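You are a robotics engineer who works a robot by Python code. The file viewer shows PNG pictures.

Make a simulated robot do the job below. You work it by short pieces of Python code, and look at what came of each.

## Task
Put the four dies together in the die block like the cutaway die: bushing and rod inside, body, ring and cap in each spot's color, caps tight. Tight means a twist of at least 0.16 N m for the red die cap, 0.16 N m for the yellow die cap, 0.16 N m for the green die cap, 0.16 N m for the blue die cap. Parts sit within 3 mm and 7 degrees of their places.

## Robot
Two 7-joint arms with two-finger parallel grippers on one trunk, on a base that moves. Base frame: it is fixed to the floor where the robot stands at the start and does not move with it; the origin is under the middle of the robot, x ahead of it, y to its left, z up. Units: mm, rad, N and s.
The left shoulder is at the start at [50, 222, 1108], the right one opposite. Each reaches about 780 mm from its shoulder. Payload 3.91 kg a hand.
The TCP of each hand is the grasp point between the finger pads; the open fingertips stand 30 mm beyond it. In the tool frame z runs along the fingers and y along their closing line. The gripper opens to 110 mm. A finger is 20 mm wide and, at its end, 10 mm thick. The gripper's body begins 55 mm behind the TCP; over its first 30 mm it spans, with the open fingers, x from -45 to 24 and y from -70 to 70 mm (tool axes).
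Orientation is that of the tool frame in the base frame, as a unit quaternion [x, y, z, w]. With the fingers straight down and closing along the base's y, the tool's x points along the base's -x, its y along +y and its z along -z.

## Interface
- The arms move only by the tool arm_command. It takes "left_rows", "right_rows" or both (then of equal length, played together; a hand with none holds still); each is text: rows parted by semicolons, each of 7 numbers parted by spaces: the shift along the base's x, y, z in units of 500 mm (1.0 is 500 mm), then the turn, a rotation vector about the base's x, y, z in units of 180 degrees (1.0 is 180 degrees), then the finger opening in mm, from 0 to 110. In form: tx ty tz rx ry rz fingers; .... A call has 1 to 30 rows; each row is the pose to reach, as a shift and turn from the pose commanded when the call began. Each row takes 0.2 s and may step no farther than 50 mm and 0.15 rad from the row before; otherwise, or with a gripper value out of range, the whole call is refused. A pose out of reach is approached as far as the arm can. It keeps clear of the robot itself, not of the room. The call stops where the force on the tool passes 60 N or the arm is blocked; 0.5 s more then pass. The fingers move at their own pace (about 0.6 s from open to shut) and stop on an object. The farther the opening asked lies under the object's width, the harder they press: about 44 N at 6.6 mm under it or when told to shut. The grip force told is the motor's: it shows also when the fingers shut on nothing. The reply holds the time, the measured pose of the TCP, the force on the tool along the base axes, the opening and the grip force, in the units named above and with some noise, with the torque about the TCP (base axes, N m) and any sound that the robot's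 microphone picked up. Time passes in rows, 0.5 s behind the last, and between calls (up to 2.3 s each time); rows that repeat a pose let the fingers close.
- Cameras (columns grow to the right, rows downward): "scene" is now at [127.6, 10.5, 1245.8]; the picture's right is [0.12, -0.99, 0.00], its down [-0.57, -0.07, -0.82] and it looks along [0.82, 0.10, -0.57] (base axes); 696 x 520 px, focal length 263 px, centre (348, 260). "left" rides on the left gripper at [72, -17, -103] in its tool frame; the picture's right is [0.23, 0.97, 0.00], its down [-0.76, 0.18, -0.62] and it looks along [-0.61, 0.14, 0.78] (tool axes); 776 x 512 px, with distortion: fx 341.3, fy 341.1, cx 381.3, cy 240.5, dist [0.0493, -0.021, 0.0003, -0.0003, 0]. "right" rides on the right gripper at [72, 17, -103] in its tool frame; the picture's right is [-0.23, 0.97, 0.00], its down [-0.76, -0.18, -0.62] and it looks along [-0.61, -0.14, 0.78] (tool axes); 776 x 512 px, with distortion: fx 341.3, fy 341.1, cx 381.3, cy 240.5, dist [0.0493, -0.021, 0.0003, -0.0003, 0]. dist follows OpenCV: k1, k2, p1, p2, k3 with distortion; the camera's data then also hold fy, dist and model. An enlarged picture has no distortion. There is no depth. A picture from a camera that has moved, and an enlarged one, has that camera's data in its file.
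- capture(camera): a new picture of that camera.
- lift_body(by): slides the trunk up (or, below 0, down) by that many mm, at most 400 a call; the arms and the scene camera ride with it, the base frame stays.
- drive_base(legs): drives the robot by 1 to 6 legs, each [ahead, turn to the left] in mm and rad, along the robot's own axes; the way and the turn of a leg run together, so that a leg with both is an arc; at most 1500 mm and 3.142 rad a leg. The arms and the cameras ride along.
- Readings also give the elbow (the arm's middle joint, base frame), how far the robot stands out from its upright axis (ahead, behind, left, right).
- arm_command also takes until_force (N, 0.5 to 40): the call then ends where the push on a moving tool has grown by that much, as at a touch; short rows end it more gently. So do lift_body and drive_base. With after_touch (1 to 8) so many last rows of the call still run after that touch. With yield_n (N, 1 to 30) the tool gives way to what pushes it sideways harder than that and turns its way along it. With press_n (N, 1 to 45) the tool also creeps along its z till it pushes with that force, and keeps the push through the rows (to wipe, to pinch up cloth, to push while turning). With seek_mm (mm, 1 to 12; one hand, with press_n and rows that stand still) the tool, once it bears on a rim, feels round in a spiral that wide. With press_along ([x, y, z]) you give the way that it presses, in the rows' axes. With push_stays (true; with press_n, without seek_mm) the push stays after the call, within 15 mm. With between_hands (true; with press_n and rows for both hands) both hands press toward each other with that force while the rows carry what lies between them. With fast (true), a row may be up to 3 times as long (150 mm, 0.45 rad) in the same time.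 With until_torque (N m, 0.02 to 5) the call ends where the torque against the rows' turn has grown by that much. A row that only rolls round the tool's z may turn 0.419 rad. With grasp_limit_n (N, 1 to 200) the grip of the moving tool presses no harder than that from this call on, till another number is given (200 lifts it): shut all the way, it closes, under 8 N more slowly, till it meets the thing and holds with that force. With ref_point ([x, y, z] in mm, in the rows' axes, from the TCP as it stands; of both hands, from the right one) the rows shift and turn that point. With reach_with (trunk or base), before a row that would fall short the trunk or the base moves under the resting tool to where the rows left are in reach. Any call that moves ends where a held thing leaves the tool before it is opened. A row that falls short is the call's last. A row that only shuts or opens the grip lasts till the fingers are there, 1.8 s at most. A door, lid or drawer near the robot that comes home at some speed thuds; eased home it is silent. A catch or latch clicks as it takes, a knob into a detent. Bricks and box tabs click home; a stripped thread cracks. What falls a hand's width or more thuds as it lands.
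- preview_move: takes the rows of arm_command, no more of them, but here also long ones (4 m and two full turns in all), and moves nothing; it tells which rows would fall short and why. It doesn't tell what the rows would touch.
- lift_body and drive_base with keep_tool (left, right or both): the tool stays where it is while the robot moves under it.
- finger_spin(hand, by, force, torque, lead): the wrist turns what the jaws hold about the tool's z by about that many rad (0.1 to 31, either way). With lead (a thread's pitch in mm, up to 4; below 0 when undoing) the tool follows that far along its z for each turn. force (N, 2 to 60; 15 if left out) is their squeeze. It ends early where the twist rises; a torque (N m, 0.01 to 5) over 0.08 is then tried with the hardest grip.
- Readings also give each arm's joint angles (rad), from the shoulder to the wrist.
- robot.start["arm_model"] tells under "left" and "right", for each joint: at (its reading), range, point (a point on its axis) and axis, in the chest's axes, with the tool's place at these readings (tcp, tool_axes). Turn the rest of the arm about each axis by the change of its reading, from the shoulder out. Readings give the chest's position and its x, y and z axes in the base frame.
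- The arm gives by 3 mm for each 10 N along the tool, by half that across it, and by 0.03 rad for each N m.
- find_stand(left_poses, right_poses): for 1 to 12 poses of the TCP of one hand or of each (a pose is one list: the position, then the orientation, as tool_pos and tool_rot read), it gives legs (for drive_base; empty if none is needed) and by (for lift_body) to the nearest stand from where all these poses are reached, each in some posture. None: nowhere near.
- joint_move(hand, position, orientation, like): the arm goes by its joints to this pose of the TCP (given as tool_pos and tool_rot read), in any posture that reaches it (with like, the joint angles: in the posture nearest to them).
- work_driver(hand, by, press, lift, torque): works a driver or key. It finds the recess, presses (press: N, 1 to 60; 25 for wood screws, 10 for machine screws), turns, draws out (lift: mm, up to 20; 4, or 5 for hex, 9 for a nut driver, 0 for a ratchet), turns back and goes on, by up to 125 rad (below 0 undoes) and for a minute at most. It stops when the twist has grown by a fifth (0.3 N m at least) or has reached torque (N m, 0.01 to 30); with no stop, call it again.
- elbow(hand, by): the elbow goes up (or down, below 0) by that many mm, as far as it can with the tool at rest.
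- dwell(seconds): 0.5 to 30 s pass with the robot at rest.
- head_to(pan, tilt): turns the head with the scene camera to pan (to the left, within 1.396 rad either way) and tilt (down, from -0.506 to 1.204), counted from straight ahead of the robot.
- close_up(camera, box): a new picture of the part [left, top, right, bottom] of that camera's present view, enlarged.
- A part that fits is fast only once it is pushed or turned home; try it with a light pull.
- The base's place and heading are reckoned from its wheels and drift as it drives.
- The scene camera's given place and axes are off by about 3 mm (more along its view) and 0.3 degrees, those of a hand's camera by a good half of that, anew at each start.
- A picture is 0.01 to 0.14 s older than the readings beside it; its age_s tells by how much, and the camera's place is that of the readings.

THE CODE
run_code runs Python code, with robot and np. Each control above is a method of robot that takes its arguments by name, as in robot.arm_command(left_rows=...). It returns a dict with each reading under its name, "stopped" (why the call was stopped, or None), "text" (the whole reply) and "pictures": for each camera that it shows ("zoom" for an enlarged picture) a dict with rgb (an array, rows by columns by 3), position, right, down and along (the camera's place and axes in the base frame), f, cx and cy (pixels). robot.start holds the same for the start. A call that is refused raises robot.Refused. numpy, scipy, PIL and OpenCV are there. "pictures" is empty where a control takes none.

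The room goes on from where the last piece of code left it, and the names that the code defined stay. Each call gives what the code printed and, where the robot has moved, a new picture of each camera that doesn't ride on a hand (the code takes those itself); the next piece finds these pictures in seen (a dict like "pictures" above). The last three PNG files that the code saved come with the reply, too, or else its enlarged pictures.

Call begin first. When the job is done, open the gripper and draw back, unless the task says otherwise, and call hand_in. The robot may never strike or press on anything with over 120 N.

Request:
begin()

```text
The code runs in /workdir/runs/start0.
time: 0.0
left_tool_pos: [487.0, 89.3, 1151.5]
left_tool_rot: [0.0, 1.0, 0.0, 0.0]
left_ft_force: [-0.1, 0.8, 0.4]
left_moment: [0.02, -0.01, 0.01]
left_gripper_width: 110.0
left_grasp_force: 0.0
left_joint angles: [1.981, 0.298, -1.426, 1.148, -1.302, 1.963, -2.208]
left_elbow: [315.5, 290.4, 1226.5]
right_tool_pos: [305.1, -152.5, 1167.8]
right_tool_rot: [0.0, 1.0, 0.0, 0.0]
right_ft_force: [1.6, 0.3, 0.0]
right_moment: [0.03, -0.03, -0.03]
right_gripper_width: 110.0
right_grasp_force: 0.2
right_joint angles: [2.053, 0.719, -1.218, 1.944, 2.211, -2.011, 1.44]
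right_elbow: [256.1, -403.3, 1224.6]
trunk travel left (down, up): [-350.0, 132.0]
robot x, y, heading: [-1.3, 1.2, -0.003]
stands out: [535.0, 293.0, 358.0, 471.0]
chest position: [0.2, 0.2, 1108.3]
chest axes: [[1.0, 0.0, 0.0], [0.0, 1.0, 0.0], [0.0, 0.0, 1.0]]
head pan, tilt: [0.119, 0.606]
at 0 s; pictures: scene
```

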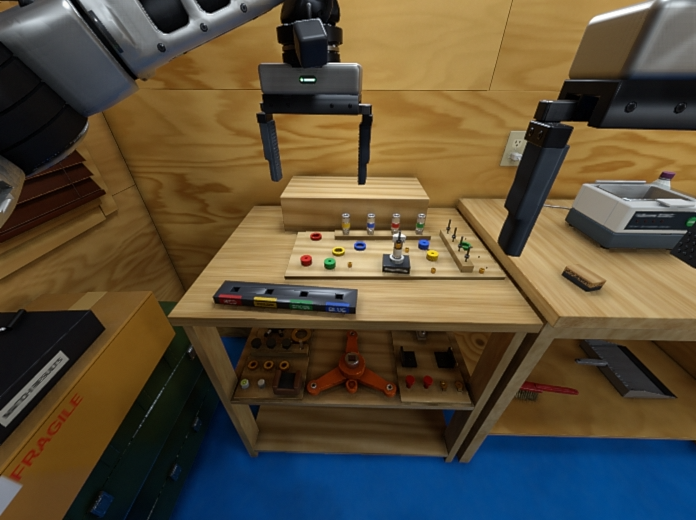

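```python
print(robot.start.keys())
print(robot.start['arm_model'])
r=robot.close_up(camera='scene',box=[270,195,510,295])
from PIL import Image
def save(r,name,cam=None):
    p=r['pictures'] if 'pictures' in r else r
    k=cam or list(p.keys())[0]
    Image.fromarray(p[k]['rgb']).save(name)
    return p[k]
z1=save(r,'z1.png'); print({k:v for k,v in z1.items() if k!='rgb'}, z1['rgb'].shape)
z2=save(robot.close_up(camera='scene',box=[200,255,380,335]),'z2.png')
z3=save(robot.close_up(camera='scene',box=[360,205,440,285]),'z3.png')
```

```text
dict_keys(['stopped', 'text', 'time', 'left_tool_pos', 'left_tool_rot', 'left_ft_force', 'left_moment', 'left_gripper_width', 'left_grasp_force', 'left_joint angles', 'left_elbow', 'right_tool_pos', 'right_tool_rot', 'right_ft_force', 'right_moment', 'right_gripper_width', 'right_grasp_force', 'right_joint angles', 'right_elbow', 'trunk travel left (down, up)', 'robot x, y, heading', 'stands out', 'chest position', 'chest axes', 'head pan, tilt', 'pictures', 'arm_model'])
{'left': {'at': [1.9813, 0.2981, -1.42611, 1.14843, -1.30132, 1.9635, -2.20854], 'range': [[-1.15192, 2.96706], [-0.40143, 2.56563], [-2.56563, 2.56563], [0.03491, 2.51327], [-2.86234, 2.86234], [-2.00713, 2.00713], [-3.00197, 3.00197]], 'point': [[50.0, 157.8, 0.0], [50.0, 222.2, 0.0], [128.3, 248.5, 34.1], [315.0, 290.7, 118.5], [380.0, 235.4, 158.7], [487.7, 90.0, 233.6], [487.7, 90.1, 178.6]], 'axis': [[0.0, -1.0, 0.0], [-0.3991, 0.0, 0.9169], [-0.8765, -0.2937, -0.3814], [0.4337, -0.1378, -0.8904], [-0.5499, 0.7424, -0.3828], [0.8035, 0.5953, 0.0003], [-0.0003, -0.0001, 1.0]], 'slides': [False, False, False, False, False, False, False], 'tcp': [487.7, 90.1, 43.6], 'tool_axes': [[-1.0, 0.0002, -0.0003], [0.0002, 1.0, 0.0001], [0.0003, 0.0001, -1.0]]}, 'right':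 {'at': [2.05286, 0.71995, -1.21754, 1.94412, 2.21133, -2.00992, 1.44007], 'range': [[-1.15192, 2.96706], [-0.40143, 2.56563], [-2.56563, 2.56563], [0.03491, 2.51327], [-2.86234, 2.86234], [-2.00713, 2.00713], [-3.00197, 3.00197]], 'point': [[50.0, -157.8, 0.0], [50.0, -222.2, 0.0], [109.5, -281.1, 31.1], [256.0, -404.3, 115.6], [282.1, -328.8, 165.6], [305.3, -153.1, 248.9], [305.3, -153.1, 193.9]], 'axis': [[0.0, -1.0, 0.0], [0.4635, 0.0, -0.8861], [0.6662, -0.6593, 0.3485], [-0.637, -0.2601, 0.7256], [0.1181, 0.8973, 0.4253], [0.9914, -0.1305, -0.0001], [-0.0001, 0.0001, -1.0]], 'slides': [False, False, False, False, False, False, False], 'tcp': [305.3, -153.0, 58.9], 'tool_axes': [[-1.0, 0.0001, 0.0001], [0.0001, 1.0, 0.0001], [-0.0001, 0.0001, -1.0]]}}
{'position': array([ 127.6,   10.5, 1245.8]), 'right': array([ 0.118, -0.993,  0.   ]), 'down': array([-0.5657, -0.0672, -0.8219]), 'along': array([ 0.8161,  0.0969, -0.5697]), 'f': 762.9, 'cx': 226.2, 'cy': 303.5, 'age_s': 0.045} (520, 696, 3)
at 0 s; pictures: z1.png, z2.png, z3.png
```

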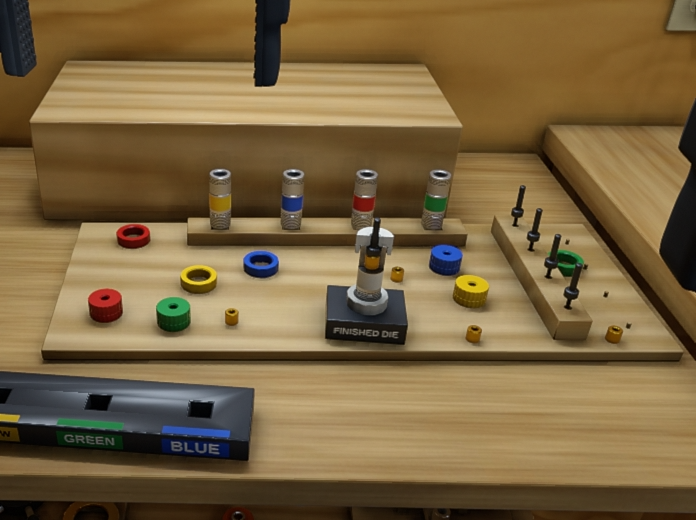

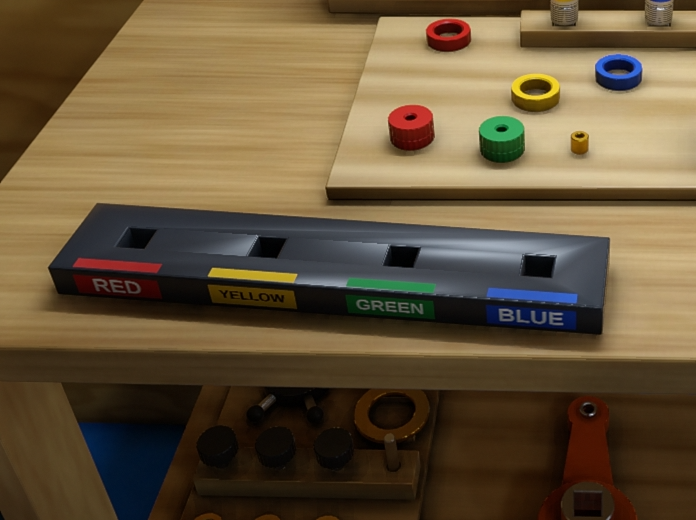

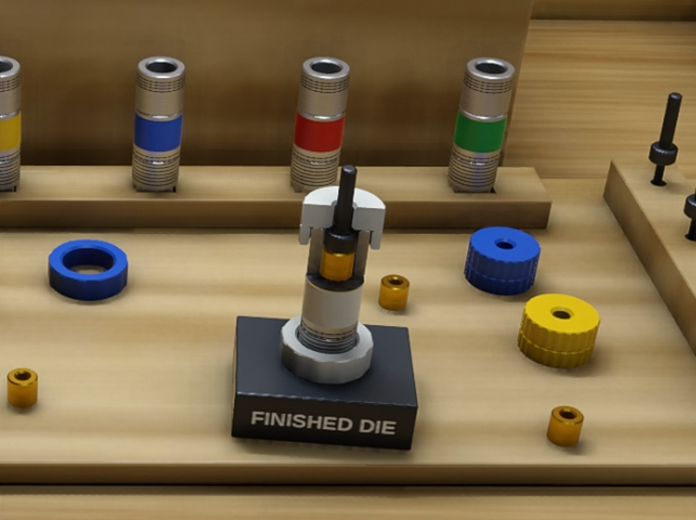

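```python
r=robot.capture(camera='left'); pl=save(r,'l.png'); print({k:v for k,v in pl.items() if k!='rgb'})
print(r.keys())
r=robot.capture(camera='right'); pr=save(r,'r.png'); print({k:v for k,v in pr.items() if k!='rgb'})
z3=save(robot.close_up(camera='scene',box=[375,225,420,280]),'z3.png')
```

```text
{'position': array([ 415.6,   72.6, 1253.6]), 'right': array([-0.2276,  0.9738,  0.    ]), 'down': array([0.7617, 0.1779, 0.623 ]), 'along': array([ 0.6067,  0.1418, -0.7822]), 'f': 341.3, 'cx': 381.3, 'cy': 240.5, 'fy': 341.1, 'dist': array([ 0.0493, -0.021 ,  0.0003, -0.0003,  0.    ]), 'model': 'radial', 'age_s': 0.029}
dict_keys(['stopped', 'text', 'taken', 'pictures'])
{'position': array([ 232.6, -136.5, 1270.7]), 'right': array([2.276e-01, 9.737e-01, 1.000e-04]), 'down': array([ 0.7614, -0.1781,  0.6233]), 'along': array([ 0.607 , -0.1419, -0.7819]), 'f': 341.3, 'cx': 381.3, 'cy': 240.5, 'fy': 341.1, 'dist': array([ 0.0493, -0.021 ,  0.0003, -0.0003,  0.    ]), 'model': 'radial', 'age_s': 0.036}
at 0 s; pictures: l.png, r.png, z3.png
```

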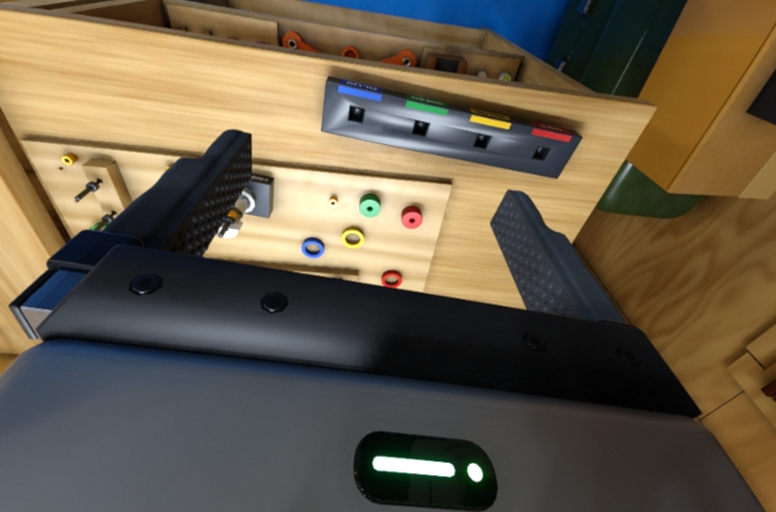

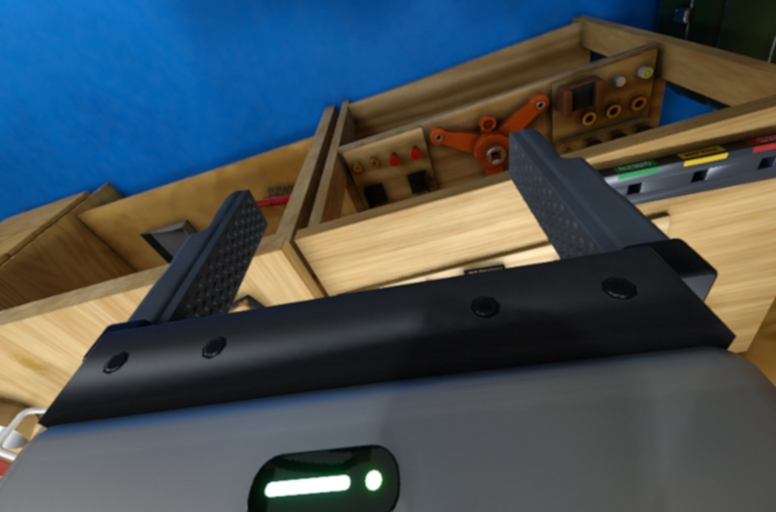

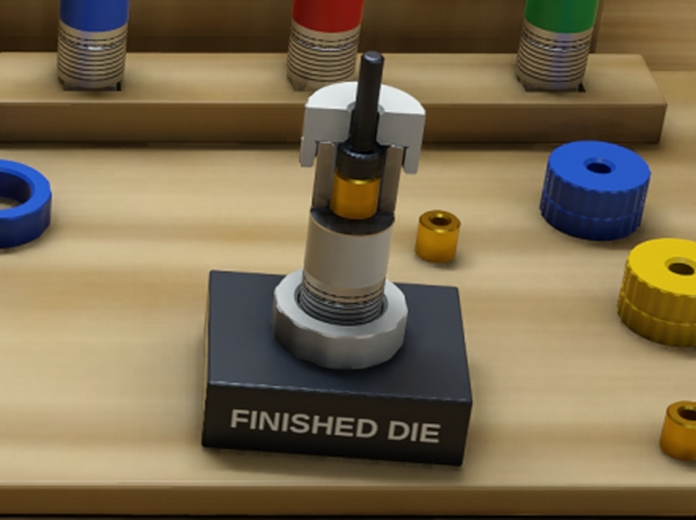

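```python
import cv2
from scipy.spatial.transform import Rotation as R
np.set_printoptions(precision=2,suppress=True,linewidth=150)
def ray(p,uv):
    u,v=uv
    if 'dist' in p and p.get('dist') is not None:
        K=np.array([[p['f'],0,p['cx']],[0,p.get('fy',p['f']),p['cy']],[0,0,1.]])
        x,y=cv2.undistortPoints(np.array([[[u,v]]],float),K,np.array(p['dist'],float))[0,0]
    else:
        x=(u-p['cx'])/p['f']; y=(v-p['cy'])/p['f']
    d=np.array(p['along'])+x*np.array(p['right'])+y*np.array(p['down'])
    return np.array(p['position'],float), d/np.linalg.norm(d)
def onz(p,uv,z):
    o,d=ray(p,uv); return o+d*(z-o[2])/d[2]
def proj(p,X):
    X=np.atleast_2d(np.array(X,float))-np.array(p['position'])
    c=np.stack([X@np.array(p['right']),X@np.array(p['down']),X@np.array(p['along'])],1)
    if 'dist' in p and p.get('dist') is not None:
        K=np.array([[p['f'],0,p['cx']],[0,p.get('fy',p['f']),p['cy']],[0,0,1.]])
        return cv2.projectPoints(c.reshape(-1,1,3),np.zeros(3),np.zeros(3),K,np.array(p['dist'],float))[0].reshape(-1,2)
    return np.stack([p['cx']+p['f']*c[:,0]/c[:,2],p['cy']+p['f']*c[:,1]/c[:,2]],1)
def tri(obs):
    A=np.zeros((3,3));b=np.zeros(3);rs=[]
    for p,uv in obs:
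        o,d=ray(p,uv);M=np.eye(3)-np.outer(d,d);A+=M;b+=M@o;rs.append((o,M))
    X=np.linalg.solve(A,b)
    return X,[round(float(np.linalg.norm(M@(X-o))),2) for o,M in rs]
for n,a,b in [('red',(137,237),(540,153)),('yel',(269,246),(481,141)),('grn',(403,256),(421,127)),('blu',(539,265),(356,114)),
  ('redcap',(411,117),(412,217)),('grncap',(502,128),(370,207)),('yring',(536,86),(353,238)),('bring',(619,66),(313,247)),('rring',(448,29),(391,279)),('bush',(580,135),(333,201))]:
    print(n,*tri([(z2,a),(pl,b)]))
```

```text
red [547.57 312.14 850.24] [5.36, 5.36]
yel [548.64 232.94 851.5 ] [4.48, 4.48]
grn [547.92 154.7  853.47] [2.94, 2.94]
blu [550.62  77.01 853.01] [2.69, 2.69]
redcap [663.65 177.24 869.25] [3.54, 3.54]
grncap [662.52 117.47 866.52] [2.67, 2.67]
yring [724.41 104.72 860.81] [2.36, 2.36]
bring [751.07  49.27 865.16] [1.57, 1.57]
rring [788.88 179.96 865.39] [4.11, 4.11]
bush [667.44  67.29 861.88] [2.26, 2.26]
at 0 s; pictures: none, as the robot has not moved
```

```python
S=robot.start['pictures']['scene']
for n,uv,z in [('body y',(220,225),872),('body b',(292,225),872),('body r',(364,225),872),('body g',(435,225),872),
 ('rod1',(516,223),872),('rod2',(531,250),872),('rod3',(549,277),872),('rod4',(568,306),872),
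 ('bcap',(446,252),868),('ycap',(471,282),868),('gring',(570,258),860),('bu1',(231,311),862),('bu2',(397,269),862),('bu3',(474,328),862),('bu4',(614,329),862),
 ('fin',(367,320),870),('trayFL',(42,351),850),('trayFR',(683,353),850),('trayBL',(82,224),850),('boxFL',(42,218),835),('boxFR',(455,218),835)]:
    print(n,onz(z1,uv,z))
for n,uv,z in [('tableFL',(168,318),830),('tableFR',(543,323),830),('tableBL',(254,206),830),('t2FL',(560,318),850)]:
    print(n,onz(S,uv,z))
q=[0,1,0,0]
print(robot.find_stand(left_poses=[[548,312,900]+q,[548,77,900]+q,[790,180,860]+q,[800,-130,920]+q],right_poses=[[548,77,950]+q,[548,312,950]+q,[790,-250,880]+q,[650,-300,860]+q])['text'])
```

```text
body y [800.53  96.71 872.  ]
body b [809.11  24.5  872.  ]
body r [817.69 -47.71 872.  ]
body g [ 826.15 -118.92  872.  ]
rod1 [ 840.11 -200.96  872.  ]
rod2 [ 786.72 -204.93  872.  ]
rod3 [ 739.38 -211.18  872.  ]
rod4 [ 693.87 -216.9   872.  ]
bcap [ 780.23 -125.17  868.  ]
ycap [ 728.93 -141.47  868.  ]
gring [ 796.69 -246.3   860.  ]
bu1 [666.51  70.28 862.  ]
bu2 [753.25 -77.7  862.  ]
bu3 [ 666.03 -136.17  862.  ]
bu4 [ 678.5  -253.08  862.  ]
fin [655.75 -45.68 870.  ]
trayFL [607.24 222.45 850.  ]
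trayFR [ 667.62 -308.44  850.  ]
trayBL [824.87 248.93 850.  ]
boxFL [859.6  306.56 835.  ]
boxFR [ 914.55 -155.83  835.  ]
tableFL [465.75 432.15 830.  ]
tableFR [ 544.26 -344.9   830.  ]
tableBL [1050.48  493.14  830.  ]
t2FL [ 542.16 -367.99  850.  ]
legs: None
by: None
at 0 s; pictures: scene
```

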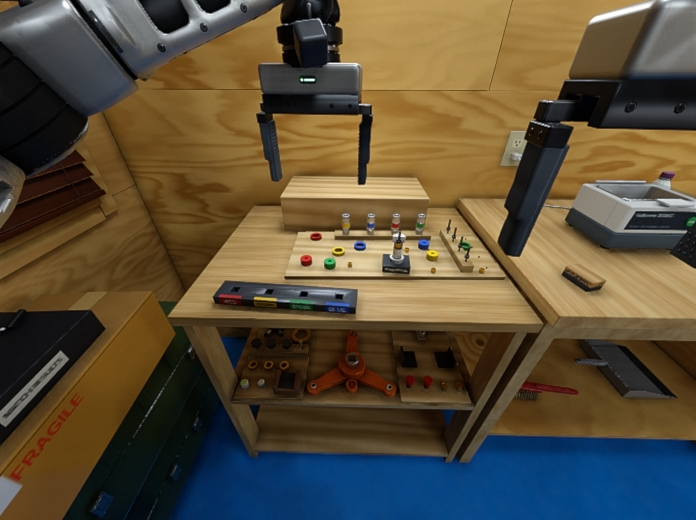

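```python
r=robot.head_to(pan=0,tilt=1.2); hd=save(robot.capture(camera='scene'),'a.png')
r=robot.head_to(pan=1.1,tilt=0.8); hl=save(robot.capture(camera='scene'),'b.png')
r=robot.head_to(pan=-1.1,tilt=0.8); hr=save(robot.capture(camera='scene'),'c.png')
r=robot.head_to(pan=0,tilt=0.7); print(r['text'])
```

```text
time: 7.3
left_tool_pos: [487.0, 89.3, 1151.5]
left_tool_rot: [0.0, 1.0, 0.0, 0.0]
left_ft_force: [-0.8, 0.1, 0.3]
left_moment: [0.01, 0.03, 0.03]
left_gripper_width: 110.0
left_grasp_force: 0.0
left_joint angles: [1.981, 0.298, -1.426, 1.148, -1.302, 1.963, -2.208]
left_elbow: [315.5, 290.4, 1226.5]
right_tool_pos: [305.1, -152.5, 1167.8]
right_tool_rot: [0.0, 1.0, 0.0, 0.0]
right_ft_force: [-0.4, 0.4, 0.4]
right_moment: [-0.02, 0.02, 0.01]
right_gripper_width: 110.0
right_grasp_force: 0.1
right_joint angles: [2.053, 0.721, -1.218, 1.944, 2.211, -2.011, 1.44]
right_elbow: [256.1, -403.3, 1224.6]
trunk travel left (down, up): [-350.0, 132.0]
robot x, y, heading: [-1.3, 1.2, -0.003]
stands out: [535.0, 293.0, 358.0, 471.0]
chest position: [0.2, 0.2, 1108.3]
chest axes: [[1.0, 0.0, 0.0], [0.0, 1.0, 0.0], [0.0, 0.0, 1.0]]
head pan, tilt: [0.0, 0.7]
at 7 s; pictures: scene, a.png, b.png, c.png
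```

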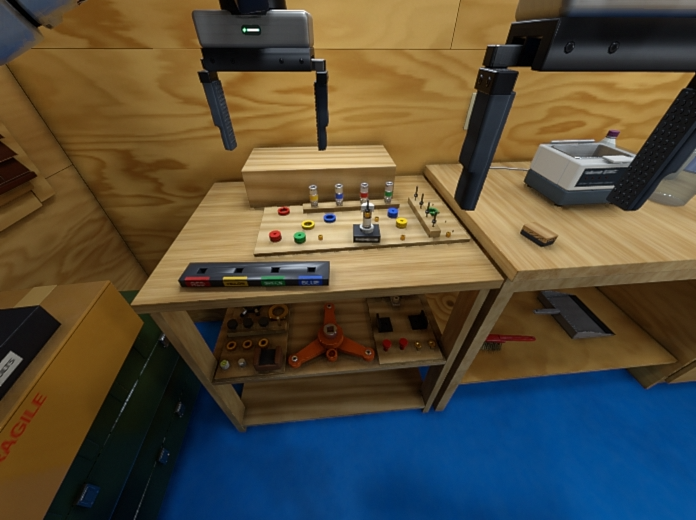

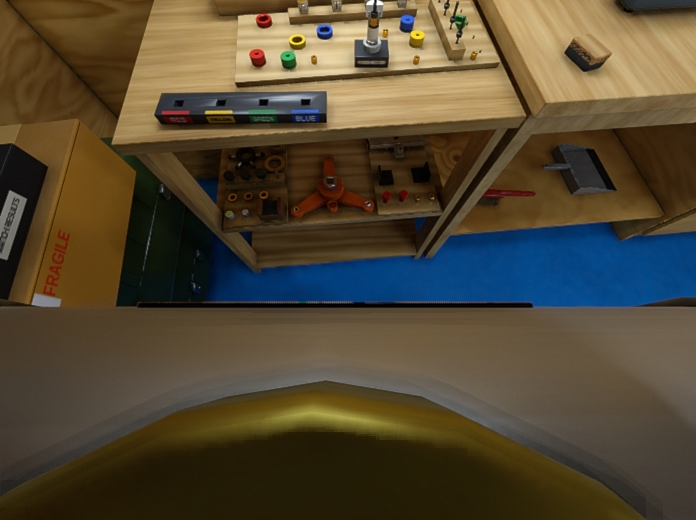

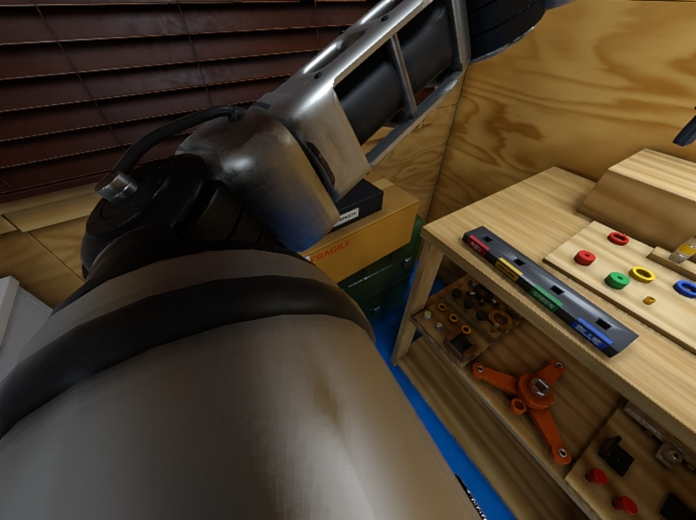

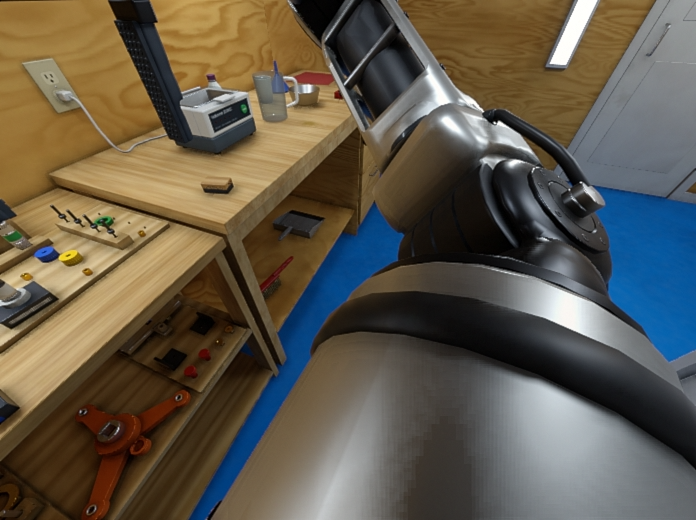

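```python
ST={'r':r}
GW={'left':110.,'right':110.}
def upd(r):
    if 'left_tool_pos' in r: ST['r']=r
    return r
def pos(h): return np.array(ST['r'][h+'_tool_pos'],float)
def rot(h): return R.from_quat(ST['r'][h+'_tool_rot'])
DOWN=R.from_quat([0,1,0,0])
def yawR(a): return R.from_euler('z',a,degrees=True)*DOWN
def yawof(h):
    y=rot(h).apply([0,1,0]); return np.degrees(np.arctan2(-y[0],y[1]))
def fmt(rows): return '; '.join(' '.join('%.6f'%v for v in list(np.array(d)/500)+list(np.array(w)/np.pi))+' %.2f'%g for d,w,g in rows)
def brief(h,r=None):
    r=r or ST['r']
    z=R.from_quat(r[h+'_tool_rot']).apply([0,0,1])
    print(h[0],'t%.0f'%r['time'],np.array(r[h+'_tool_pos']),'yaw %.1f'%yawof(h),'tilt',np.round(np.degrees(z[:2]),2),'F',np.array(r[h+'_ft_force']),'M',np.array(r[h+'_moment']),'w',r[h+'_gripper_width'],'g',r[h+'_grasp_force'],'stop',r['stopped'])
def mkrows(d,w,g,step=40,astep=0.13,hold=0,nmin=1):
    d=np.array(d,float);w=np.array(w,float)
    n=max(nmin,int(np.ceil(np.linalg.norm(d)/step-1e-9)),int(np.ceil(np.linalg.norm(w)/astep-1e-9)))
    return [(d*i/n,w*i/n,g) for i in range(1,n+1)]+[(d,w,g)]*hold
def cmd(h,rows,**kw):
    r=upd(robot.arm_command(**{h+'_rows':fmt(rows)},**kw)); GW[h]=rows[-1][2]; return r
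def rel(h,d=(0,0,0),w=(0,0,0),g=None,step=40,astep=0.13,hold=0,v=True,**kw):
    g=GW[h] if g is None else g
    rows=mkrows(d,w,g,step,astep,hold)
    assert len(rows)<=30,len(rows)
    r=cmd(h,rows,**kw)
    if v: brief(h)
    return r
def goto(h,p=None,Rt=None,g=None,**kw):
    d=np.zeros(3) if p is None else np.array(p,float)-pos(h)
    w=np.zeros(3) if Rt is None else (Rt*rot(h).inv()).as_rotvec()
    return rel(h,d,w,g,**kw)
def cap(c,name=None):
    r=robot.capture(camera=c); p=r['pictures'][c]
    if name: Image.fromarray(p['rgb']).save(name)
    return p
def zoom(c,box,name=None):
    r=robot.close_up(camera=c,box=[int(round(b)) for b in box]); p=list(r['pictures'].values())[0]
    if name: Image.fromarray(p['rgb']).save(name)
    return p
rel('right',(60,-60,-90))
rel('right',w=(0,0.5,0))
print(ST['r']['text'])
pb=cap('right','a.png')
```

```text
r t9 [ 364.3 -213.4 1076.6] yaw -0.0 tilt [-0.11  0.11] F [ 0.  -0.7  0. ] M [0.03 0.04 0.03] w 110.0 g 0.1 stop None
r t10 [ 365.2 -213.1 1077. ] yaw -0.1 tilt [-27.43   0.22] F [ 1.3 -0.9  0. ] M [-0.01  0.    0.  ] w 110.0 g 0.0 stop None
time: 9.8
left_tool_pos: [487.0, 89.1, 1151.5]
left_tool_rot: [0.0, 1.0, 0.0, 0.0]
left_ft_force: [0.5, 0.2, -0.6]
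left_moment: [-0.04, 0.0, 0.01]
left_gripper_width: 110.0
left_grasp_force: 0.1
left_joint angles: [1.981, 0.298, -1.426, 1.15, -1.302, 1.962, -2.208]
left_elbow: [315.4, 292.0, 1224.8]
right_tool_pos: [365.2, -213.1, 1077.0]
right_tool_rot: [0.0, 0.969, 0.002, -0.247]
right_ft_force: [1.3, -0.9, 0.0]
right_moment: [-0.01, 0.0, 0.0]
right_gripper_width: 110.0
right_grasp_force: 0.0
right_joint angles: [2.056, 0.771, -1.798, 1.642, 2.325, -1.976, 0.949]
right_elbow: [253.3, -417.4, 1209.0]
right joints allow a turn about the tool's z of: [2.443, -3.84]
trunk travel left (down, up): [-350.0, 132.0]
robot x, y, heading: [-1.3, 1.2, -0.003]
stands out: [535.0, 293.0, 358.0, 484.0]
chest position: [0.2, 0.1, 1108.8]
chest axes: [[1.0, 0.0, 0.0], [0.0, 1.0, 0.0001], [0.0, -0.0001, 1.0]]
head pan, tilt: [0.0, 0.7]
at 10 s; pictures: scene, a.png
```

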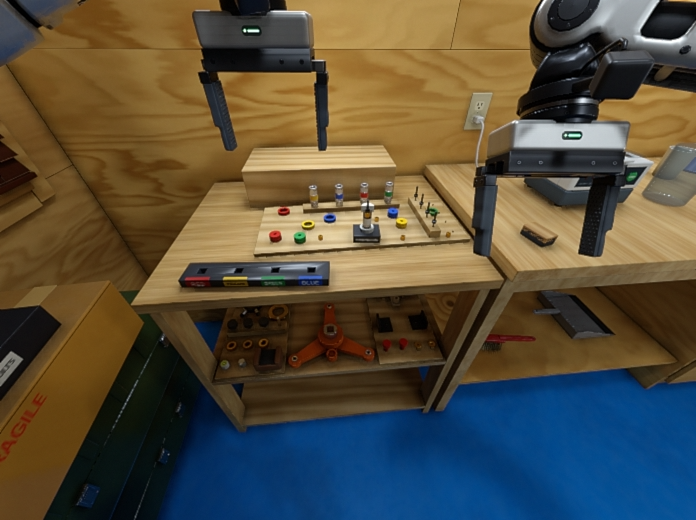

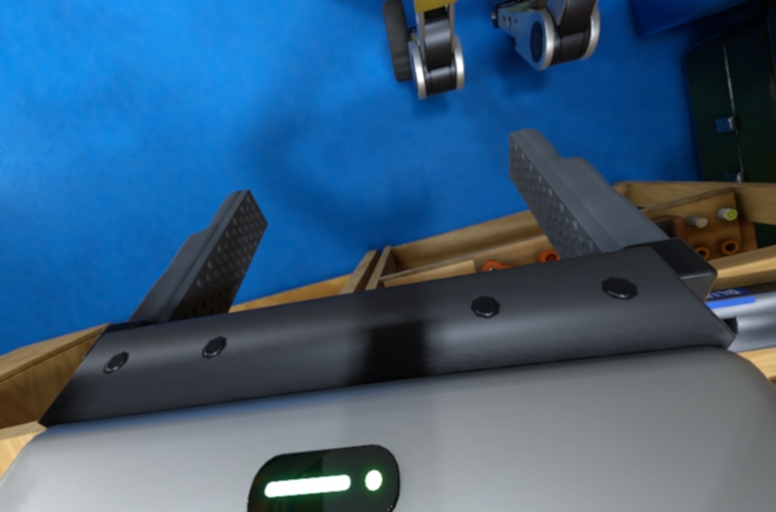

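```python
rel('right',w=(0,0.35,0))
pb2=cap('right','a.png')
rel('right',(40,-110,-30))
pb3=cap('right','b.png')
```

```text
r t11 [ 365.  -212.8 1079.2] yaw 0.0 tilt [-43.09   0.16] F [ 0.   0.1 -0.5] M [ 0.   -0.04  0.03] w 110.0 g 0.1 stop None
r t12 [ 377.7 -248.9 1065.9] yaw -0.2 tilt [-42.92   0.26] F [ 0.1 -0.5  0. ] M [0.03 0.02 0.03] w 110.0 g 0.1 stop None
at 11 s; pictures: scene, a.png, b.png
```

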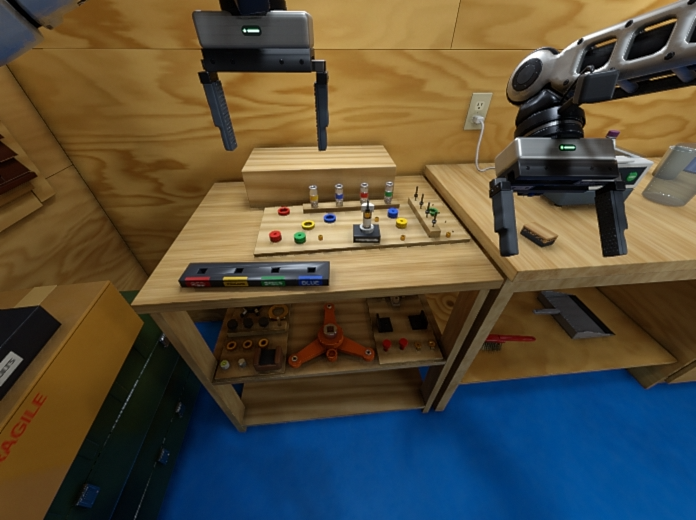

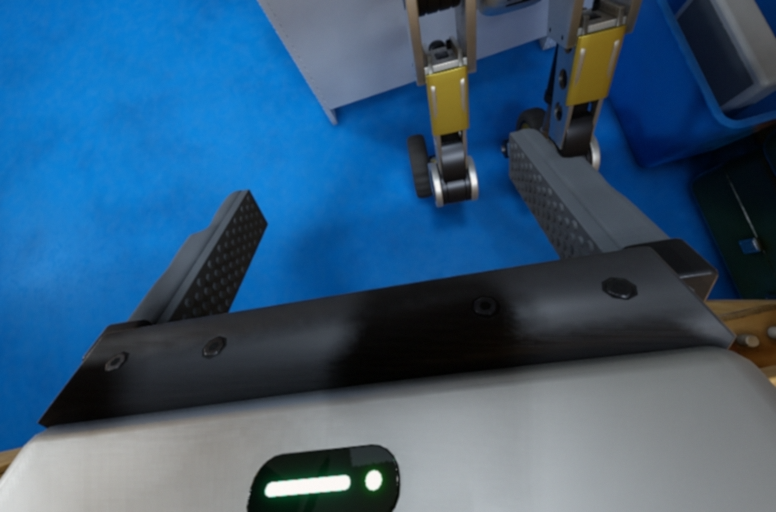

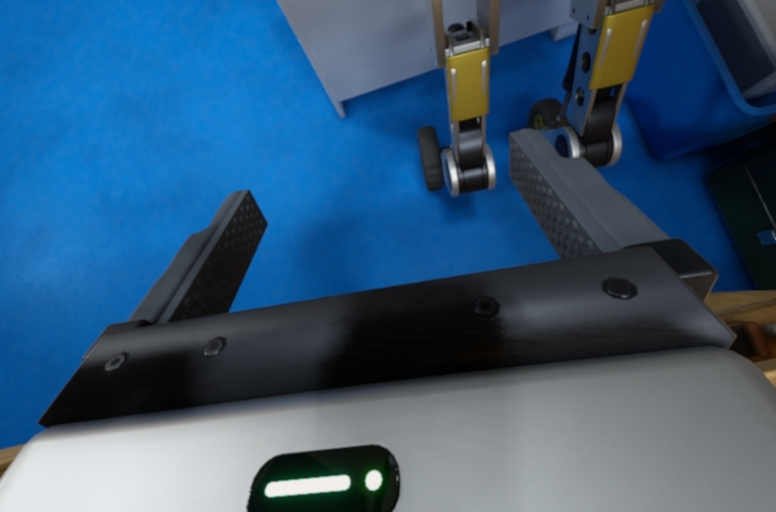

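```python
print('rknee',*tri([(pb,(438,80)),(pb2,(455,190)),(pb3,(470,180))]))
print('rwheel',*tri([(pb,(397,40)),(pb2,(420,165)),(pb3,(430,158))]))
for z in (200,300,400): print(z,onz(pb2,(455,203),z),onz(pb3,(597,163),z))
print('rwheel',onz(pb2,(420,165),80),'lwheel',onz(pb3,(545,115),80))
print('cab',onz(pb2,(335,124),0),onz(pb2,(547,48),0))
print('bin',onz(pb2,(642,168),0),onz(pb2,(607,95),0),'chest',onz(pb2,(690,188),0),onz(pb2,(735,298),0))
print('table legs',onz(pb,(615,183),0),onz(pb,(385,248),0),onz(hd,(258,271),0),onz(hd,(420,258),0))
print('chest',onz(hd,(213,237),0),onz(hd,(210,300),0))
print(ST['r']['text'])
goto('right',(350,-250,1060),DOWN)
```

```text
rknee [ 164.82 -120.3   431.53] [1.56, 2.4, 2.14]
rwheel [ -63.76 -182.91   53.69] [1.96, 2.33, 0.72]
200 [ 132.41 -102.35  200.  ] [115.19 247.1  200.  ]
300 [ 158.7  -111.69  300.  ] [144.84 198.55 300.  ]
400 [ 185.   -121.02  400.  ] [174.49 149.99 400.  ]
rwheel [ -54.17 -181.1    80.  ] lwheel [-111.66  197.15   80.  ]
cab [-322.89 -474.49    0.  ] [-417.9   334.35    0.  ]
bin [ 83.39 513.96   0.  ] [-190.97  477.5     0.  ] chest [176.07 625.74   0.  ] [522.46 644.59   0.  ]
table legs [498.72 414.17   0.  ] [ 575.45 -356.93    0.  ] [507.96 433.72   0.  ] [ 574.52 -354.57    0.  ]
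chest [690.51 684.55   0.  ] [366.46 638.43   0.  ]
time: 11.5
left_tool_pos: [487.0, 89.4, 1151.5]
left_tool_rot: [0.0, 1.0, 0.0, 0.0]
left_ft_force: [0.2, -0.3, 0.4]
left_moment: [0.03, 0.0, -0.04]
left_gripper_width: 110.0
left_grasp_force: 0.0
left_joint angles: [1.981, 0.298, -1.426, 1.15, -1.302, 1.962, -2.208]
left_elbow: [315.4, 292.0, 1224.8]
right_tool_pos: [377.7, -248.9, 1065.9]
right_tool_rot: [0.001, 0.912, 0.002, -0.411]
right_ft_force: [0.1, -0.5, 0.0]
right_moment: [0.03, 0.02, 0.03]
right_gripper_width: 110.0
right_grasp_force: 0.1
right_joint angles: [2.292, 0.48, -2.557, 1.37, 2.704, -2.011, 0.442]
right_elbow: [263.8, -348.2, 1274.7]
right hand out of reach, approached as far as the arm can: row 2 (row 2: joint 3, 6 at its end (1 is at the shoulder); short by 21.0 mm and 0.0 rad)
right joints allow a turn about the tool's z of: [2.443, -3.316]
trunk travel left (down, up): [-350.0, 132.0]
robot x, y, heading: [-1.3, 1.2, -0.003]
stands out: [576.0, 293.0, 359.0, 422.0]
chest position: [0.2, 0.3, 1108.8]
chest axes: [[1.0, 0.0, 0.0], [0.0, 1.0, -0.0002], [0.0, 0.0002, 1.0]]
head pan, tilt: [0.0, 0.7]
r t13 [ 351.8 -250.7 1061.4] yaw 0.1 tilt [ 0.   -0.34] F [-0.1  0.2 -0.5] M [-0.01  0.01  0.02] w 110.0 g 0.1 stop None
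at 13 s; pictures: scene
```

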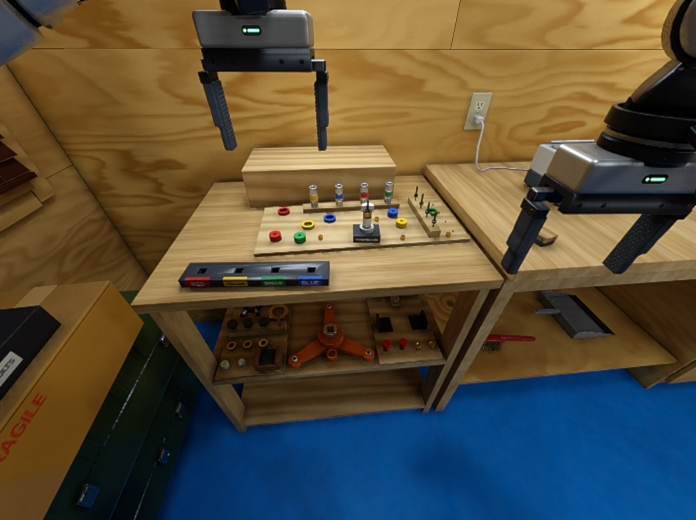

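```python
from scipy.optimize import least_squares
AM=robot.start['arm_model']
def fk(h,q):
    m=AM[h];Rm=np.eye(3);t=np.zeros(3);pts=[]
    for i in range(7):
        a=np.array(m['axis'][i]);a=a/np.linalg.norm(a);p=np.array(m['point'][i])
        pts.append(Rm@p+t)
        Ri=R.from_rotvec(a*(q[i]-m['at'][i])).as_matrix()
        t=t+Rm@(p-Ri@p);Rm=Rm@Ri
    return Rm@np.array(m['tcp'])+t, Rm@np.array(m['tool_axes']).T, pts
qq=ST['r']['right_joint angles'];print(qq,fk('right',qq)[0]+ST['r']['chest position'],pos('right'))
def ik(h,P,Rt,base,zc,q0):
    Rb=R.from_euler('z',base[2]);Pl=Rb.inv().apply(np.array(P)-[base[0],base[1],zc]);Rl=(Rb.inv()*Rt).as_matrix()
    rg=np.array(AM[h]['range']);mid=rg.mean(1);hw=(rg[:,1]-rg[:,0])/2
    def f(q):
        p,M,_=fk(h,q);return np.r_[(p-Pl)/100,R.from_matrix(M@Rl.T).as_rotvec()*2,0.02*((q-mid)/hw)**3]
    s=least_squares(f,np.clip(q0,rg[:,0]+.01,rg[:,1]-.01),bounds=(rg[:,0],rg[:,1]),max_nfev=40)
    return s.x,np.linalg.norm(s.fun[:6])*100
T={'red':(548,312,990),'redlo':(548,312,885),'blue':(548,77,990),'bluelo':(548,77,885),'rod1':(840,-201,930),'gring':(797,-246,880),'rring':(789,180,880),'gbody':(826,-119,990),'bu4':(678,-253,880)}
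for base in [(240,150,0.4)]:
  for n,P in T.items():
    for yw in (0,90,-90):
        q,e=ik('right',P,yawR(yw),base,1168,[1.2,0.5,-1.2,1.4,1.5,-1.2,1.0]);print(n,yw,q,round(e,1))
```

```text
[2.484, 1.021, -2.133, 2.07, 2.068, -1.593, 0.92] [ 350.75 -249.42 1061.07] [ 351.8 -250.7 1061.4]
red 0 [ 1.78  0.18 -1.73  1.83  1.74 -1.4   2.02] 0.0
red 90 [ 1.76  0.18 -1.72  1.83  1.73 -1.41  0.45] 0.0
red -90 [ 2.49 -0.24 -2.42  1.83  2.73 -0.71  3.  ] 0.1
redlo 0 [ 1.44  0.18 -1.75  1.78  1.4  -1.4   2.03] 0.0
redlo 90 [ 1.46  0.17 -1.76  1.78  1.41 -1.39  0.46] 0.0
redlo -90 [ 0.58  0.01 -0.89  1.79  0.54 -2.01  3.  ] 30.9
blue 0 [ 1.73  1.04 -1.67  2.51  1.67 -1.53  1.86] 7.8
blue 90 [ 1.72  1.04 -1.67  2.51  1.67 -1.54  0.29] 7.7
blue -90 [ 2.55  0.79 -2.57  2.44  2.04 -0.99  3.  ] 36.4
bluelo 0 [ 1.22  1.05 -1.64  2.48  1.16 -1.48  1.86] 0.0
bluelo 90 [ 1.24  1.04 -1.68  2.48  1.16 -1.47  0.3 ] 0.0
bluelo -90 [ 0.2   0.75 -0.55  2.48  0.86 -2.01  3.  ] 10.5
rod1 0 [ 1.27  1.35 -1.35  1.25  1.53 -1.48  0.3 ] 0.0
rod1 90 [ 1.27  1.35 -1.35  1.25  1.53 -1.48 -1.27] 0.0
rod1 -90 [ 1.27  1.35 -1.35  1.25  1.53 -1.48  1.87] 0.0
gring 0 [ 0.75  1.48 -1.01  1.34  1.56 -1.31  0.24] 0.0
gring 90 [ 0.75  1.48 -1.01  1.34  1.56 -1.31 -1.33] 0.0
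gring -90 [ 0.75  1.48 -1.01  1.34  1.56 -1.31  1.81] 0.0
rring 0 [ 1.38  0.6  -1.6   1.37  1.44 -1.41  1.19] 0.0
rring 90 [ 1.38  0.6  -1.6   1.37  1.45 -1.41 -0.38] 0.0
rring -90 [ 1.31  0.59 -1.49  1.37  1.37 -1.47  2.75] 0.0
gbody 0 [ 1.58  1.3  -1.54  1.47  1.57 -1.61  0.57] 0.0
gbody 90 [ 1.58  1.3  -1.54  1.47  1.57 -1.61 -1.  ] 0.0
gbody -90 [ 1.58  1.3  -1.54  1.47  1.57 -1.61  2.14] 0.0
bu4 0 [ 0.63  1.89 -1.23  1.84  1.7  -0.96  0.35] 0.0
bu4 90 [ 0.64  1.89 -1.24  1.83  1.7  -0.96 -1.22] 0.0
bu4 -90 [ 0.59  1.9  -1.2   1.84  1.72 -0.94  1.92] 0.0
at 13 s; pictures: none, as the robot has not moved
```

```python
for base in [(230,80,0.25),(240,90,0.2),(235,60,0.3)]:
  print(base)
  for n,P in T.items():
    for yw in (0,):
        q,e=ik('right',P,yawR(yw),base,1168,[1.2,0.5,-1.2,1.4,1.5,-1.2,1.0]);print(n,yw,q,round(e,1))
```

```text
(230, 80, 0.25)
red 0 [ 1.69 -0.21 -1.66  1.33  1.71 -1.49  1.78] 0.0
redlo 0 [ 1.37 -0.22 -1.67  1.28  1.4  -1.46  1.77] 0.0
blue 0 [ 1.8   0.57 -1.76  2.23  1.69 -1.41  1.88] 0.0
bluelo 0 [ 1.42  0.57 -1.77  2.18  1.3  -1.41  1.89] 0.0
rod1 0 [ 1.45  0.96 -1.53  1.14  1.53 -1.48  0.43] 0.0
gring 0 [ 1.23  1.13 -1.4   1.31  1.47 -1.39  0.42] 0.0
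rring 0 [ 1.37  0.06 -1.54  0.79  1.41 -1.44  0.99] 0.0
gbody 0 [ 1.65  0.87 -1.66  1.29  1.63 -1.56  0.66] 0.0
bu4 0 [ 0.77  1.49 -1.06  1.86  1.43 -1.32  0.63] 0.0
(240, 90, 0.2)
red 0 [ 1.7  -0.24 -1.66  1.36  1.72 -1.48  1.79] 0.0
redlo 0 [ 1.36 -0.25 -1.67  1.31  1.39 -1.47  1.77] 0.0
blue 0 [ 1.81  0.54 -1.76  2.24  1.7  -1.4   1.87] 0.0
bluelo 0 [ 1.43  0.54 -1.78  2.19  1.3  -1.41  1.88] 0.0
rod1 0 [ 1.45  0.92 -1.54  1.13  1.53 -1.48  0.42] 0.0
gring 0 [ 1.25  1.09 -1.42  1.3   1.47 -1.4   0.4 ] 0.0
rring 0 [ 1.37  0.03 -1.55  0.82  1.42 -1.44  1.  ] 0.0
gbody 0 [ 1.65  0.83 -1.66  1.28  1.63 -1.55  0.65] 0.0
bu4 0 [ 0.88  1.45 -1.15  1.86  1.42 -1.34  0.61] 0.0
(235, 60, 0.3)
red 0 [ 1.69 -0.22 -1.66  1.29  1.71 -1.49  1.8 ] 0.0
redlo 0 [ 1.37 -0.23 -1.66  1.24  1.4  -1.47  1.78] 0.0
blue 0 [ 1.81  0.55 -1.76  2.23  1.7  -1.4   1.95] 0.0
bluelo 0 [ 1.42  0.55 -1.77  2.18  1.3  -1.42  1.96] 0.0
rod1 0 [ 1.44  1.04 -1.53  1.25  1.53 -1.48  0.51] 0.0
gring 0 [ 1.18  1.21 -1.37  1.41  1.46 -1.38  0.5 ] 0.0
rring 0 [ 1.37  0.09 -1.55  0.83  1.42 -1.44  1.05] 0.0
gbody 0 [ 1.65  0.93 -1.66  1.37  1.62 -1.56  0.74] 0.0
bu4 0 [ 0.46  1.56 -0.79  1.95  1.43 -1.27  0.7 ] 0.0
at 13 s; pictures: none, as the robot has not moved
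```

```python
upd(robot.lift_body(by=60)); 
goto('left',(330,330,1150))
print(ST['r']['text'])
r=upd(robot.drive_base(legs=[[60,0],[0,0.5],[205,0],[0,-0.25]]));print(r['text'])
```

```text
l t17 [ 330.2  329.2 1149.9] yaw -0.1 tilt [ 0.11 -0.11] F [ 0.  -0.7 -0.4] M [-0.01  0.01  0.02] w 110.0 g 0.1 stop None
time: 16.6
left_tool_pos: [330.2, 329.2, 1149.9]
left_tool_rot: [0.001, 1.0, -0.001, 0.001]
left_ft_force: [0.0, -0.7, -0.4]
left_moment: [-0.01, 0.01, 0.02]
left_gripper_width: 110.0
left_grasp_force: 0.1
left_joint angles: [2.187, 1.304, -1.646, 2.026, -1.18, 1.955, -2.349]
left_elbow: [130.7, 504.7, 1222.0]
right_tool_pos: [350.9, -249.3, 1121.1]
right_tool_rot: [-0.001, 1.0, -0.003, -0.002]
right_ft_force: [0.0, -0.1, 0.9]
right_moment: [0.0, 0.02, -0.02]
right_gripper_width: 110.0
right_grasp_force: 0.0
right_joint angles: [2.478, 1.023, -2.128, 2.065, 2.068, -1.599, 0.918]
right_elbow: [163.6, -466.7, 1296.0]
left joints allow a turn about the tool's z of: [0.524, -5.411]
trunk travel left (down, up): [-410.0, 72.0]
robot x, y, heading: [-1.3, 1.2, -0.003]
stands out: [399.0, 293.0, 567.0, 538.0]
chest position: [0.7, -0.6, 1168.4]
chest axes: [[1.0, -0.0001, -0.0002], [0.0001, 1.0, 0.0002], [0.0002, -0.0002, 1.0]]
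head pan, tilt: [0.0, 0.7]
time: 24.5
left_tool_pos: [365.1, 532.1, 1147.7]
left_tool_rot: [-0.241, 0.97, 0.0, 0.0]
left_ft_force: [0.5, 0.1, -0.1]
left_moment: [0.02, 0.03, -0.01]
left_gripper_width: 110.0
left_grasp_force: 0.1
left_joint angles: [2.185, 1.302, -1.646, 2.023, -1.18, 1.957, -2.351]
left_elbow: [105.2, 591.0, 1224.0]
right_tool_pos: [655.2, 29.7, 1122.6]
right_tool_rot: [-0.242, 0.97, -0.003, -0.001]
right_ft_force: [0.1, -0.2, 0.2]
right_moment: [0.0, -0.03, -0.02]
right_gripper_width: 110.0
right_grasp_force: 0.0
right_joint angles: [2.475, 1.019, -2.124, 2.065, 2.068, -1.597, 0.918]
right_elbow: [589.6, -248.7, 1298.7]
trunk travel left (down, up): [-410.0, 72.0]
robot x, y, heading: [232.7, 89.7, 0.481]
stands out: [400.0, 293.0, 567.0, 537.0]
chest position: [228.5, 87.9, 1169.2]
chest axes: [[0.884, 0.4675, 0.0], [-0.4675, 0.884, 0.0], [0.0, 0.0, 1.0]]
head pan, tilt: [0.0, 0.7]
stops so far: 1
stopped in leg 3: the robot was blocked (the scanner: something stands in the base's way); the commanded pose is now the measured one
at 24 s; pictures: scene
```

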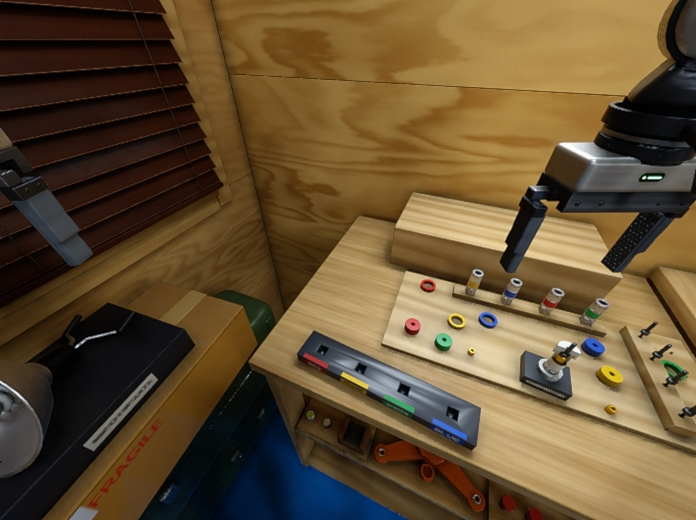

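```python
s1=seen['scene']
r=upd(robot.drive_base(legs=[[0,-0.24]]));print(r['text'])
upd(robot.head_to(pan=0.9,tilt=0.8)); sl=cap('scene','a.png')
upd(robot.head_to(pan=-0.25,tilt=0.85))
```

```text
time: 26.1
left_tool_pos: [465.8, 487.7, 1148.3]
left_tool_rot: [-0.126, 0.992, 0.0, -0.001]
left_ft_force: [0.2, 0.5, -0.5]
left_moment: [-0.02, 0.02, -0.02]
left_gripper_width: 110.0
left_grasp_force: 0.0
left_joint angles: [2.183, 1.302, -1.644, 2.023, -1.182, 1.958, -2.351]
left_elbow: [229.5, 609.8, 1223.9]
right_tool_pos: [630.7, -66.1, 1120.8]
right_tool_rot: [-0.127, 0.992, -0.003, -0.001]
right_ft_force: [0.0, 0.0, -0.2]
right_moment: [-0.02, -0.01, -0.03]
right_gripper_width: 110.0
right_grasp_force: 0.0
right_joint angles: [2.473, 1.019, -2.124, 2.065, 2.068, -1.599, 0.92]
right_elbow: [501.9, -324.5, 1293.7]
trunk travel left (down, up): [-410.0, 72.0]
robot x, y, heading: [229.7, 88.2, 0.255]
stands out: [400.0, 293.0, 567.0, 537.0]
chest position: [228.5, 87.7, 1169.2]
chest axes: [[0.9682, 0.2502, 0.0], [-0.2502, 0.9682, 0.0001], [0.0, -0.0002, 1.0]]
head pan, tilt: [0.0, 0.7]
stops so far: 1
at 29 s; pictures: scene, a.png
```

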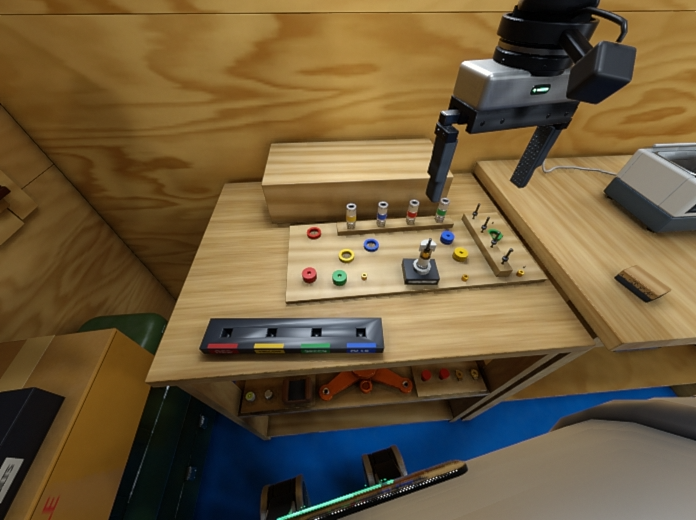

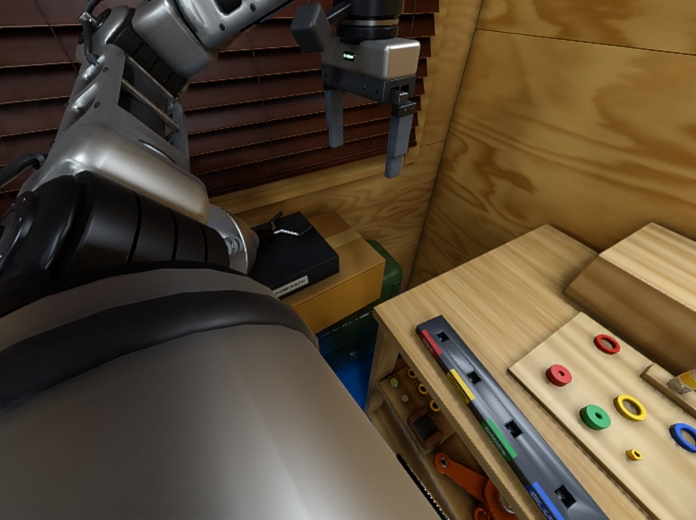

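```python
goto('right',(590,130,1020),yawR(0)); print(ST['r']['right_joint angles'])
goto('right',(590,130,960),yawR(0),hold=2); print(ST['r']['right_joint angles'])
p=cap('right','a.png'); print({k:v for k,v in p.items() if k!='rgb'})
for i in range(5):
    p=cap('right'); print(p['position'],np.round(np.array(p['along'])*1000,1),np.round(np.array(p['right'])*1000,1))
```

```text
r t31 [ 588.7  129.6 1018.7] yaw -0.1 tilt [ 0.11 -0.23] F [-0.9  0.5  0.4] M [ 0.02 -0.01 -0.03] w 110.0 g 0.0 stop None
[2.173, 0.342, -2.073, 1.967, 2.032, -1.14, 1.63]
r t32 [590.4 130.1 962.5] yaw -0.0 tilt [ 0.   -0.11] F [-0.3 -0.1  0. ] M [ 0.02  0.03 -0.02] w 110.0 g 0.1 stop None
[2.073, 0.293, -2.168, 1.97, 1.906, -1.016, 1.686]
{'position': array([ 518.4,  146.6, 1064.9]), 'right': array([ 0.23,  0.97, -0.  ]), 'down': array([ 0.76, -0.18,  0.62]), 'along': array([ 0.61, -0.14, -0.78]), 'f': 341.3, 'cx': 381.3, 'cy': 240.5, 'fy': 341.1, 'dist': array([ 0.05, -0.02,  0.  , -0.  ,  0.  ]), 'model': 'radial', 'age_s': 0.015}
[ 518.4  146.6 1064.9] [ 605.1 -141.4 -783.5] [227.3 973.9  -0.2]
[ 518.4  146.6 1064.9] [ 605.1 -141.4 -783.5] [227.3 973.9  -0.2]
[ 518.4  146.6 1064.9] [ 605.1 -141.4 -783.5] [227.3 973.9  -0.2]
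[ 518.4  146.6 1064.9] [ 605.1 -141.4 -783.5] [227.3 973.9  -0.2]
[ 518.4  146.6 1064.9] [ 605.1 -141.4 -783.5] [227.3 973.9  -0.2]
at 32 s; pictures: scene, a.png
```

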